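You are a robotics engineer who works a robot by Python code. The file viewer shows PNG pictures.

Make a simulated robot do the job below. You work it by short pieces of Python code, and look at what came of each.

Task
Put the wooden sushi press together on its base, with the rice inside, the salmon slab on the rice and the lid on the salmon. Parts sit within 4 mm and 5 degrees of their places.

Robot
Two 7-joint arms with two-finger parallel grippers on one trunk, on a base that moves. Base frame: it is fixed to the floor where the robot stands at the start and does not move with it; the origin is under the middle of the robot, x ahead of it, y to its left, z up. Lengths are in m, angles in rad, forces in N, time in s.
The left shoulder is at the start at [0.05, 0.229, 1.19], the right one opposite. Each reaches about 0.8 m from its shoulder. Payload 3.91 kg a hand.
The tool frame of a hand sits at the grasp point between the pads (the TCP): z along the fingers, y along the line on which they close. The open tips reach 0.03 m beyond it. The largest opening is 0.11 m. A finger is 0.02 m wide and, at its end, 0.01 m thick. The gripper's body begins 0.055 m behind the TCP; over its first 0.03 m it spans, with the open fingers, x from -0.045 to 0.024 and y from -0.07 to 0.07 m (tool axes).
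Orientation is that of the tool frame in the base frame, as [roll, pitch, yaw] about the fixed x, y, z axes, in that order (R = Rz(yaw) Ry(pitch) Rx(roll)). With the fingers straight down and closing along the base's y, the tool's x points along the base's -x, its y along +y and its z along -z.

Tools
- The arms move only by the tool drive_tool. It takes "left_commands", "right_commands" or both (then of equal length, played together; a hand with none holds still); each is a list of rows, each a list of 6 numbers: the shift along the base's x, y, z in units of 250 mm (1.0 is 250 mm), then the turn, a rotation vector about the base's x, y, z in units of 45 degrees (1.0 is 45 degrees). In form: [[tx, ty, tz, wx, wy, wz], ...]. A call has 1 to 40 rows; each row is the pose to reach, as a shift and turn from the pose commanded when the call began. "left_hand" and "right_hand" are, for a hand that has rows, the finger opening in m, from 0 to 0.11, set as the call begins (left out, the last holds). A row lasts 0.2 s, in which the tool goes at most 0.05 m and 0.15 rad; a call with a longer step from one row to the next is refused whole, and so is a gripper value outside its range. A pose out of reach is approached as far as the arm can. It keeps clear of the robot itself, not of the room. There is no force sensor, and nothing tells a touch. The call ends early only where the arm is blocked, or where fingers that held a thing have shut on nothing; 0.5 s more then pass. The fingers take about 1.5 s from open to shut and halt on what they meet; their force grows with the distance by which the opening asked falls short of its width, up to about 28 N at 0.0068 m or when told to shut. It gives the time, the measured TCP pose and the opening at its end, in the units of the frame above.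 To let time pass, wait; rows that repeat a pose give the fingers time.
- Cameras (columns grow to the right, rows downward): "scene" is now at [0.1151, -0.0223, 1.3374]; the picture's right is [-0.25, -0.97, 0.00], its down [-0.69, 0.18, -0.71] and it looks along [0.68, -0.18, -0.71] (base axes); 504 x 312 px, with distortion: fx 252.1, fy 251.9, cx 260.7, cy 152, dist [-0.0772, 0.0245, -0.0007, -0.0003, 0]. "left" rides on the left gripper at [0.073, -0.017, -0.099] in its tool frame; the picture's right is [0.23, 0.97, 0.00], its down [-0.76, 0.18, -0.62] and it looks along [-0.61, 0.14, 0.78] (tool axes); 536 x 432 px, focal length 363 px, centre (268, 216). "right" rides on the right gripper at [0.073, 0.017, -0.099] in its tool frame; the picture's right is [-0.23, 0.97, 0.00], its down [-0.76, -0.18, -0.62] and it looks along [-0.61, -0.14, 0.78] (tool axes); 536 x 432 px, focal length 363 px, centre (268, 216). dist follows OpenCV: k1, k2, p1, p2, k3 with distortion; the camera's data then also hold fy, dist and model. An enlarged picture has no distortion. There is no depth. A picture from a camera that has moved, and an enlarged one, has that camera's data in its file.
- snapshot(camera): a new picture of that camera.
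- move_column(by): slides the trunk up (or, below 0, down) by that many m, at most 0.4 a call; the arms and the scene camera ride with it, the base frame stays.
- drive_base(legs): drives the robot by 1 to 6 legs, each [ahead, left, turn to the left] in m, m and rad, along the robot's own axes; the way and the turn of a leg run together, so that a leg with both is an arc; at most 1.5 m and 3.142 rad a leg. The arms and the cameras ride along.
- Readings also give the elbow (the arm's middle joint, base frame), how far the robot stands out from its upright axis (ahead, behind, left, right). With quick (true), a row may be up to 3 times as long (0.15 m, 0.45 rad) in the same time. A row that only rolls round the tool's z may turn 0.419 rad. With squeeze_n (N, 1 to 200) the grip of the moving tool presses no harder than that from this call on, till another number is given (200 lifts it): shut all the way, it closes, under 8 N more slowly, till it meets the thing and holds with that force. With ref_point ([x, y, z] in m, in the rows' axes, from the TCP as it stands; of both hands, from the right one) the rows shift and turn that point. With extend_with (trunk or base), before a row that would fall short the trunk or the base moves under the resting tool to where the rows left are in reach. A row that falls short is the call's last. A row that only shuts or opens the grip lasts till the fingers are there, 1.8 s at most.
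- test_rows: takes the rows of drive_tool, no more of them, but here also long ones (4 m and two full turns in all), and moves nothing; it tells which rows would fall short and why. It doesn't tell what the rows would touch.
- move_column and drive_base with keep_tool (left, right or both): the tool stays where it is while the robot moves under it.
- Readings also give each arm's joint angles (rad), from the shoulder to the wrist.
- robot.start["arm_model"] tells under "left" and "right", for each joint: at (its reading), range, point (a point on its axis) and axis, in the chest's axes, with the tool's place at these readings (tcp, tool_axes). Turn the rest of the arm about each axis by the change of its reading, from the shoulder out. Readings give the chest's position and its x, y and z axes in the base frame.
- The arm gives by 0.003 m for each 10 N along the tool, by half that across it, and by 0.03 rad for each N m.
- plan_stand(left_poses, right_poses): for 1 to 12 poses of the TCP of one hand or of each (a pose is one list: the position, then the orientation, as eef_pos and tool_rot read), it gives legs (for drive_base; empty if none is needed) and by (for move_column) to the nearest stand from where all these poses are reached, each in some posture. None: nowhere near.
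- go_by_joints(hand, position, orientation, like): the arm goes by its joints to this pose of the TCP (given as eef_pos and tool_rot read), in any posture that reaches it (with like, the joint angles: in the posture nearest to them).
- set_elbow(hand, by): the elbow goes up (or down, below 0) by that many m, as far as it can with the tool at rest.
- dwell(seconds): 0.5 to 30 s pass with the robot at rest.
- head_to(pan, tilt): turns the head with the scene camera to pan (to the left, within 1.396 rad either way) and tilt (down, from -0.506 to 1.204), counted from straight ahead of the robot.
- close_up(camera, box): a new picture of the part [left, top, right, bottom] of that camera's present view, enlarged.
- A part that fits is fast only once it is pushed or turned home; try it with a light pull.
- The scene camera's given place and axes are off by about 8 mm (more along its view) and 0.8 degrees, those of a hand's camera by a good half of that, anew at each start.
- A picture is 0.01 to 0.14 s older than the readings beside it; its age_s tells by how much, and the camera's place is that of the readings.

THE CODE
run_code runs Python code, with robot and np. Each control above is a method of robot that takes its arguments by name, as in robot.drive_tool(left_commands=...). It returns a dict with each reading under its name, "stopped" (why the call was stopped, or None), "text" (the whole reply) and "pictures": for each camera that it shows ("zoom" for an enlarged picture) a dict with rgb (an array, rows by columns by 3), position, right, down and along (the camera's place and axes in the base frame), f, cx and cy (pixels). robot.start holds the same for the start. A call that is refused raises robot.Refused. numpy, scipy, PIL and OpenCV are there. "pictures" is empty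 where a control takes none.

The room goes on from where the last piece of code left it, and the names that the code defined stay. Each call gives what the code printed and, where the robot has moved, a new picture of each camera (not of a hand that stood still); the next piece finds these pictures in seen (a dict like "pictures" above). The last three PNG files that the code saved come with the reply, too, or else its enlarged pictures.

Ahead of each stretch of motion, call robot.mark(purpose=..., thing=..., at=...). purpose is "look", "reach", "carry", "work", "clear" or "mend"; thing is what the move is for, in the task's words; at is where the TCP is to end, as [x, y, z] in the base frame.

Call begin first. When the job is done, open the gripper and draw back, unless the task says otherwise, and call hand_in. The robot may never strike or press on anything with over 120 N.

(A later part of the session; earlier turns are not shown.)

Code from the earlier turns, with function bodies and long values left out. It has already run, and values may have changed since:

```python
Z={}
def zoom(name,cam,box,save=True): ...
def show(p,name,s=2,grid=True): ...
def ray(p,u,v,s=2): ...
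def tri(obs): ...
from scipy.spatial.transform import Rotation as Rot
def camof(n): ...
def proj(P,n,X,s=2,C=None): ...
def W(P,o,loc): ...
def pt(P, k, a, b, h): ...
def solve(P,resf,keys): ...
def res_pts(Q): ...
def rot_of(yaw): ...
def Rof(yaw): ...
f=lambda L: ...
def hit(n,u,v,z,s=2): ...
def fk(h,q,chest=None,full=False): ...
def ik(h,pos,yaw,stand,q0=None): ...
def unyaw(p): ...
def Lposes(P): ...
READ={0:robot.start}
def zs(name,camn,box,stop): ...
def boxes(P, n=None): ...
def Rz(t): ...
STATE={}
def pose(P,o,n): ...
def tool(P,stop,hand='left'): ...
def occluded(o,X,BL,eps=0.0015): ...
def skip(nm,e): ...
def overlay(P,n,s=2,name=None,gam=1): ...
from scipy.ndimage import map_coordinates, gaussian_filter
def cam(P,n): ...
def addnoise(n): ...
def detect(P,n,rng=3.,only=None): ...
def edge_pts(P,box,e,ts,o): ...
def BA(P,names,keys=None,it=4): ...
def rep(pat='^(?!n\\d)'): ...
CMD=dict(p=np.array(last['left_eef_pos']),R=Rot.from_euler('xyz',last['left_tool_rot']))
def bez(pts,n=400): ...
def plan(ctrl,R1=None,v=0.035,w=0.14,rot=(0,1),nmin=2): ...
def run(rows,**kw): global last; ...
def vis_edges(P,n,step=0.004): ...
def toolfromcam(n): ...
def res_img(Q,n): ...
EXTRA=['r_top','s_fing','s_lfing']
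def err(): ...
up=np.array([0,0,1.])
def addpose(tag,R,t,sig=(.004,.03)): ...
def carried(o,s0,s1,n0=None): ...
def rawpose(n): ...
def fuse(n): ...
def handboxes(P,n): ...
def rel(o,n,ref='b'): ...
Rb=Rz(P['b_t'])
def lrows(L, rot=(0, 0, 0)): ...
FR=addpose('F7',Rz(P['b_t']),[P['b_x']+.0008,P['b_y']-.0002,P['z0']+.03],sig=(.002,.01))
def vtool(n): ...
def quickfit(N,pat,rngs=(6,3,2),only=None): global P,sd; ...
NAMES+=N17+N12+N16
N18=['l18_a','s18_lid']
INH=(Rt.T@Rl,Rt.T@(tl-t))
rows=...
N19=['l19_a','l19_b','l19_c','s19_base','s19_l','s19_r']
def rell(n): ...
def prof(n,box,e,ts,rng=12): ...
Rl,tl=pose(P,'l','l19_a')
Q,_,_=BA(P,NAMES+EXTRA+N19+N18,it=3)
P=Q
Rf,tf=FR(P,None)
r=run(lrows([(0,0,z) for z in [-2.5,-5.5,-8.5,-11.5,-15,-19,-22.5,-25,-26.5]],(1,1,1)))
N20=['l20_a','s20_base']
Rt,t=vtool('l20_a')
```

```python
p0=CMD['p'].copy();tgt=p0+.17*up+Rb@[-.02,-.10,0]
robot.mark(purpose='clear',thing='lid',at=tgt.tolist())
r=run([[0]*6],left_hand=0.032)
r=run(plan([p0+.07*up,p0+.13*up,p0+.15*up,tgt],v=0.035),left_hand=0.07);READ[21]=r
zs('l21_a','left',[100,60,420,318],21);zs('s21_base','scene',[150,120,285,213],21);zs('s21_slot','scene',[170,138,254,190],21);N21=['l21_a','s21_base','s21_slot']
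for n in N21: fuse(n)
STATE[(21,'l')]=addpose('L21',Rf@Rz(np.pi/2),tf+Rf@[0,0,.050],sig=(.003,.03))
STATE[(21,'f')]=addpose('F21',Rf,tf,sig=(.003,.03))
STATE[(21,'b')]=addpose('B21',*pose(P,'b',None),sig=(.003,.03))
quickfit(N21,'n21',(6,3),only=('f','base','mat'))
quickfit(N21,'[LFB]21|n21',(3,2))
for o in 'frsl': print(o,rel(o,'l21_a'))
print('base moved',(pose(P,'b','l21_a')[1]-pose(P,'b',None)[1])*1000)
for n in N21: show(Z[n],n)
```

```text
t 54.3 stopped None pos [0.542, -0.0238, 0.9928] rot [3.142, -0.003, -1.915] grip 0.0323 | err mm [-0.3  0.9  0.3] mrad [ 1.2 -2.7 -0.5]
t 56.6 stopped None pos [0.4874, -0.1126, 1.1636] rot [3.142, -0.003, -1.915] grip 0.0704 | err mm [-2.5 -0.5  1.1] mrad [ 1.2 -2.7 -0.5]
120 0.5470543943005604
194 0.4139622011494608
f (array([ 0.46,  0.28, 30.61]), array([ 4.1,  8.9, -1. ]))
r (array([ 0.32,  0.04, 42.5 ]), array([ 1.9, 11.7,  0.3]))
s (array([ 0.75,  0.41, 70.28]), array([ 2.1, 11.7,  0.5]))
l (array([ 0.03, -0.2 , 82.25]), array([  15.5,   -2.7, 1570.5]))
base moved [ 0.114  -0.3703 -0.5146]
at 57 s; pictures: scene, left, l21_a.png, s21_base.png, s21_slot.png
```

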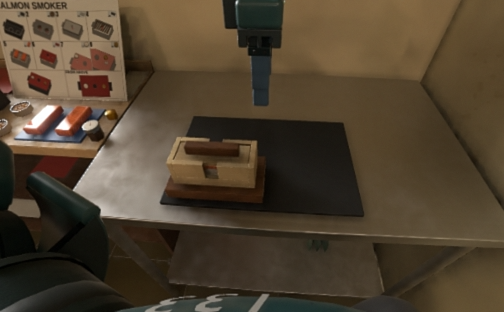

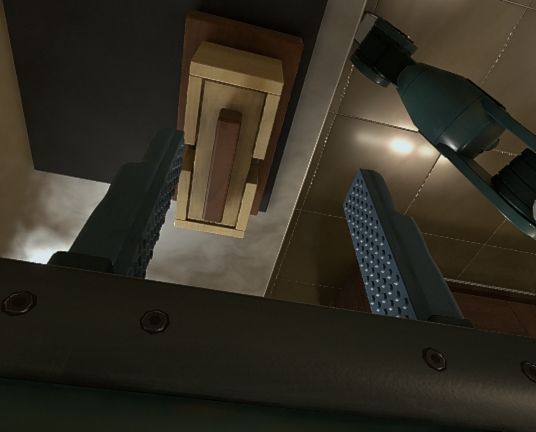

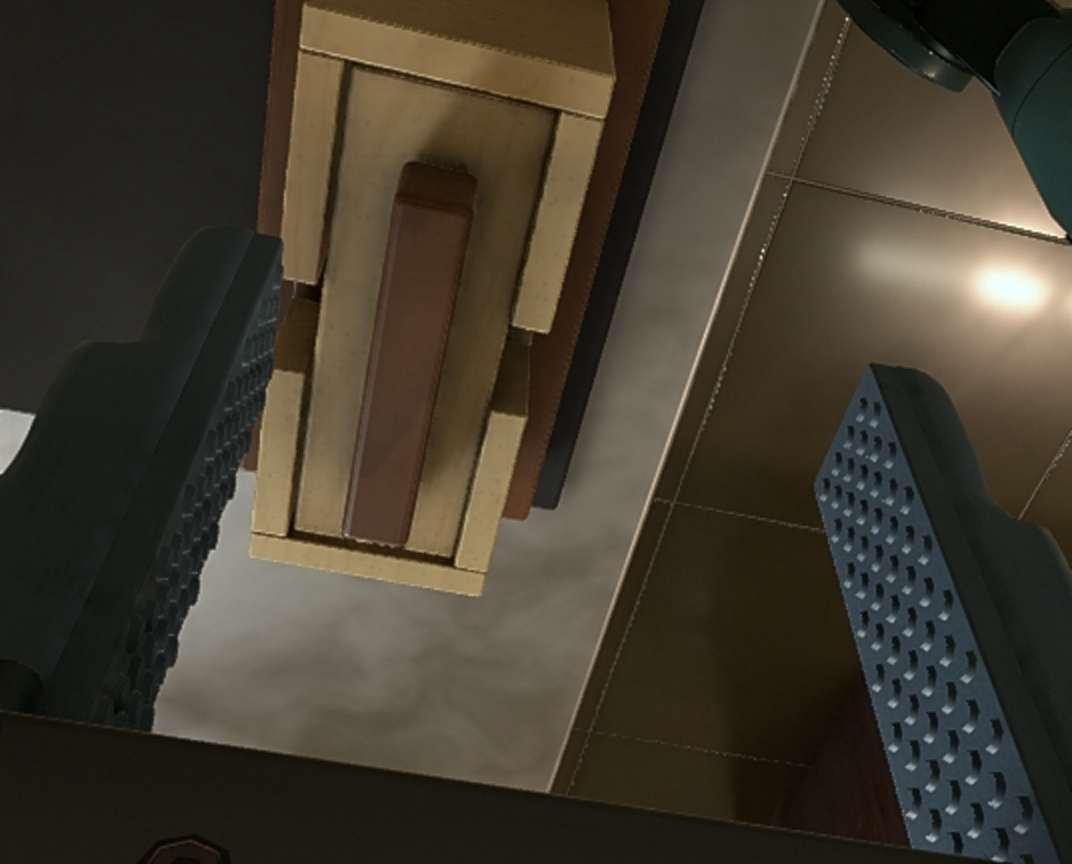

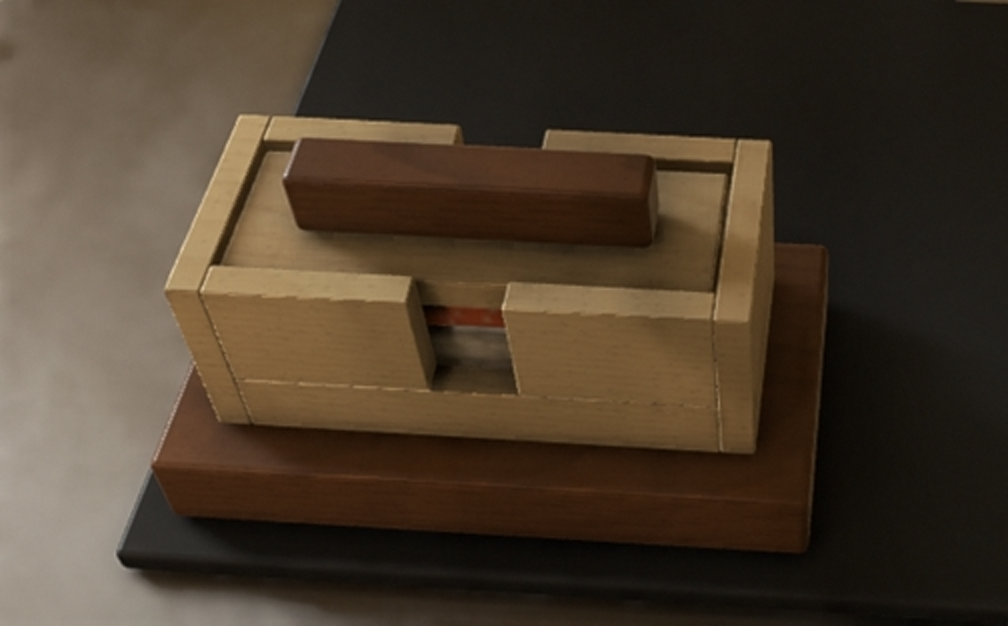

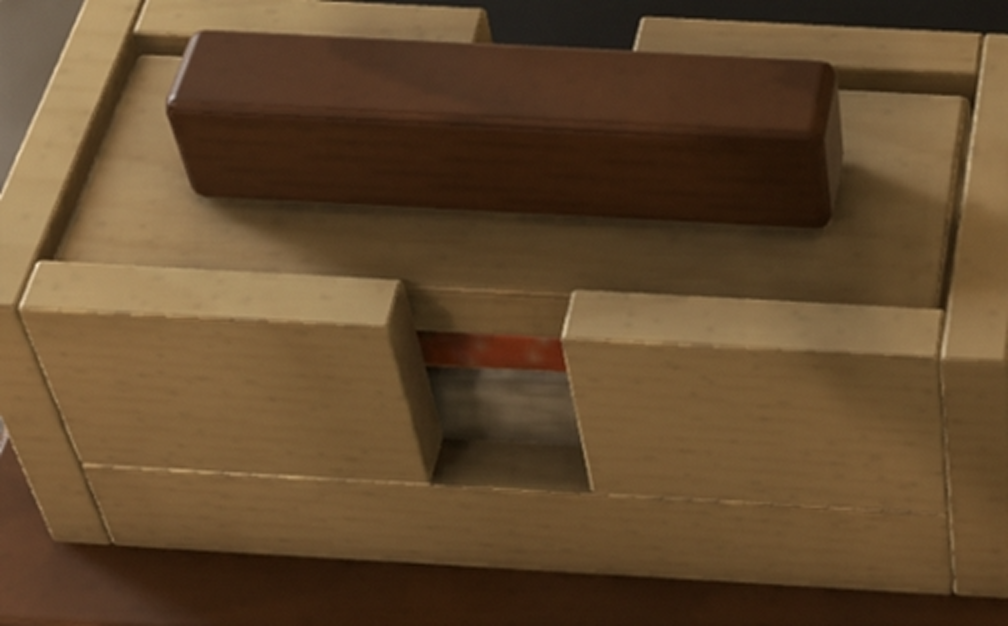

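```python
del STATE[(21,'b')];STATE[(21,'f')]=FR
zs('l21_b','left',[90,0,400,250],21);fuse('l21_b');N21+=['l21_b']
STATE[(21,'l')]=addpose('L21',Rf@Rz(np.pi/2),tf+Rf@[0,0,.0505],sig=(.003,.02))
quickfit(N21,'n21',(4,2),only=('f','base'))
quickfit(N21,'L21|n21',(2,2),only=('f','base','lid','han'))
for o in 'frsl': print(o,rel(o,'l21_a'))
overlay(P,'s21_slot',gam=.7);overlay(P,'l21_b',gam=.7)
```

```text
164 0.49558792862576684
246 0.5103897804001483
f (array([ 0.74, -0.  , 30.32]), array([-0.3,  1.3,  0.2]))
r (array([ 0.15, -0.13, 41.98]), array([-1.4,  2.2, -0.6]))
s (array([ 0.31,  0.33, 69.77]), array([-1.2,  2.1, -0.5]))
l (array([-0.18, -0.18, 82.06]), array([   8.3,    0.4, 1570.4]))
at 57 s; pictures: ov_s21_slot.png, ov_l21_b.png
```

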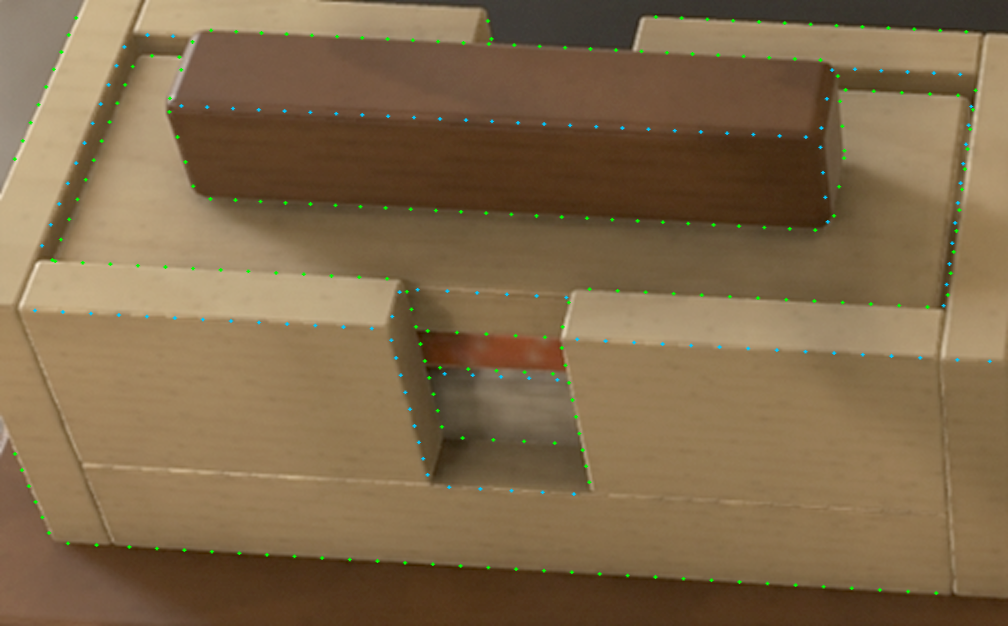

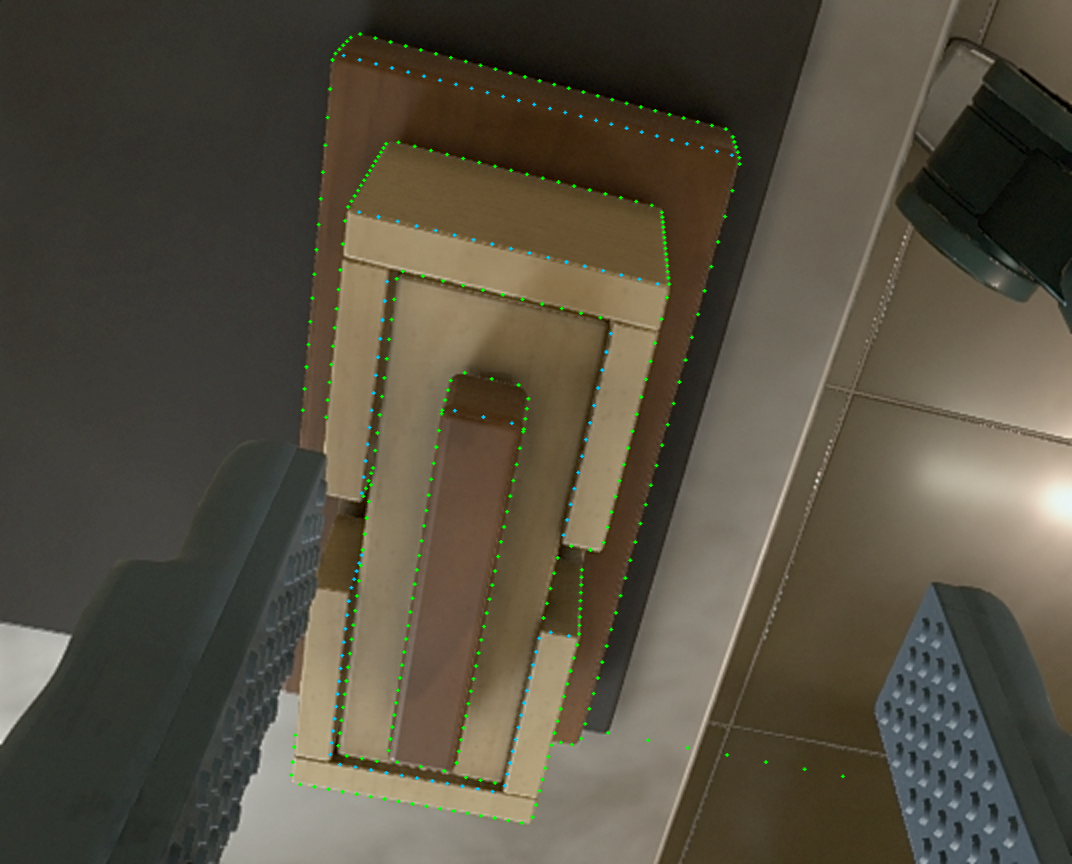

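Request:
hand_in()

```text
Handed in.
```

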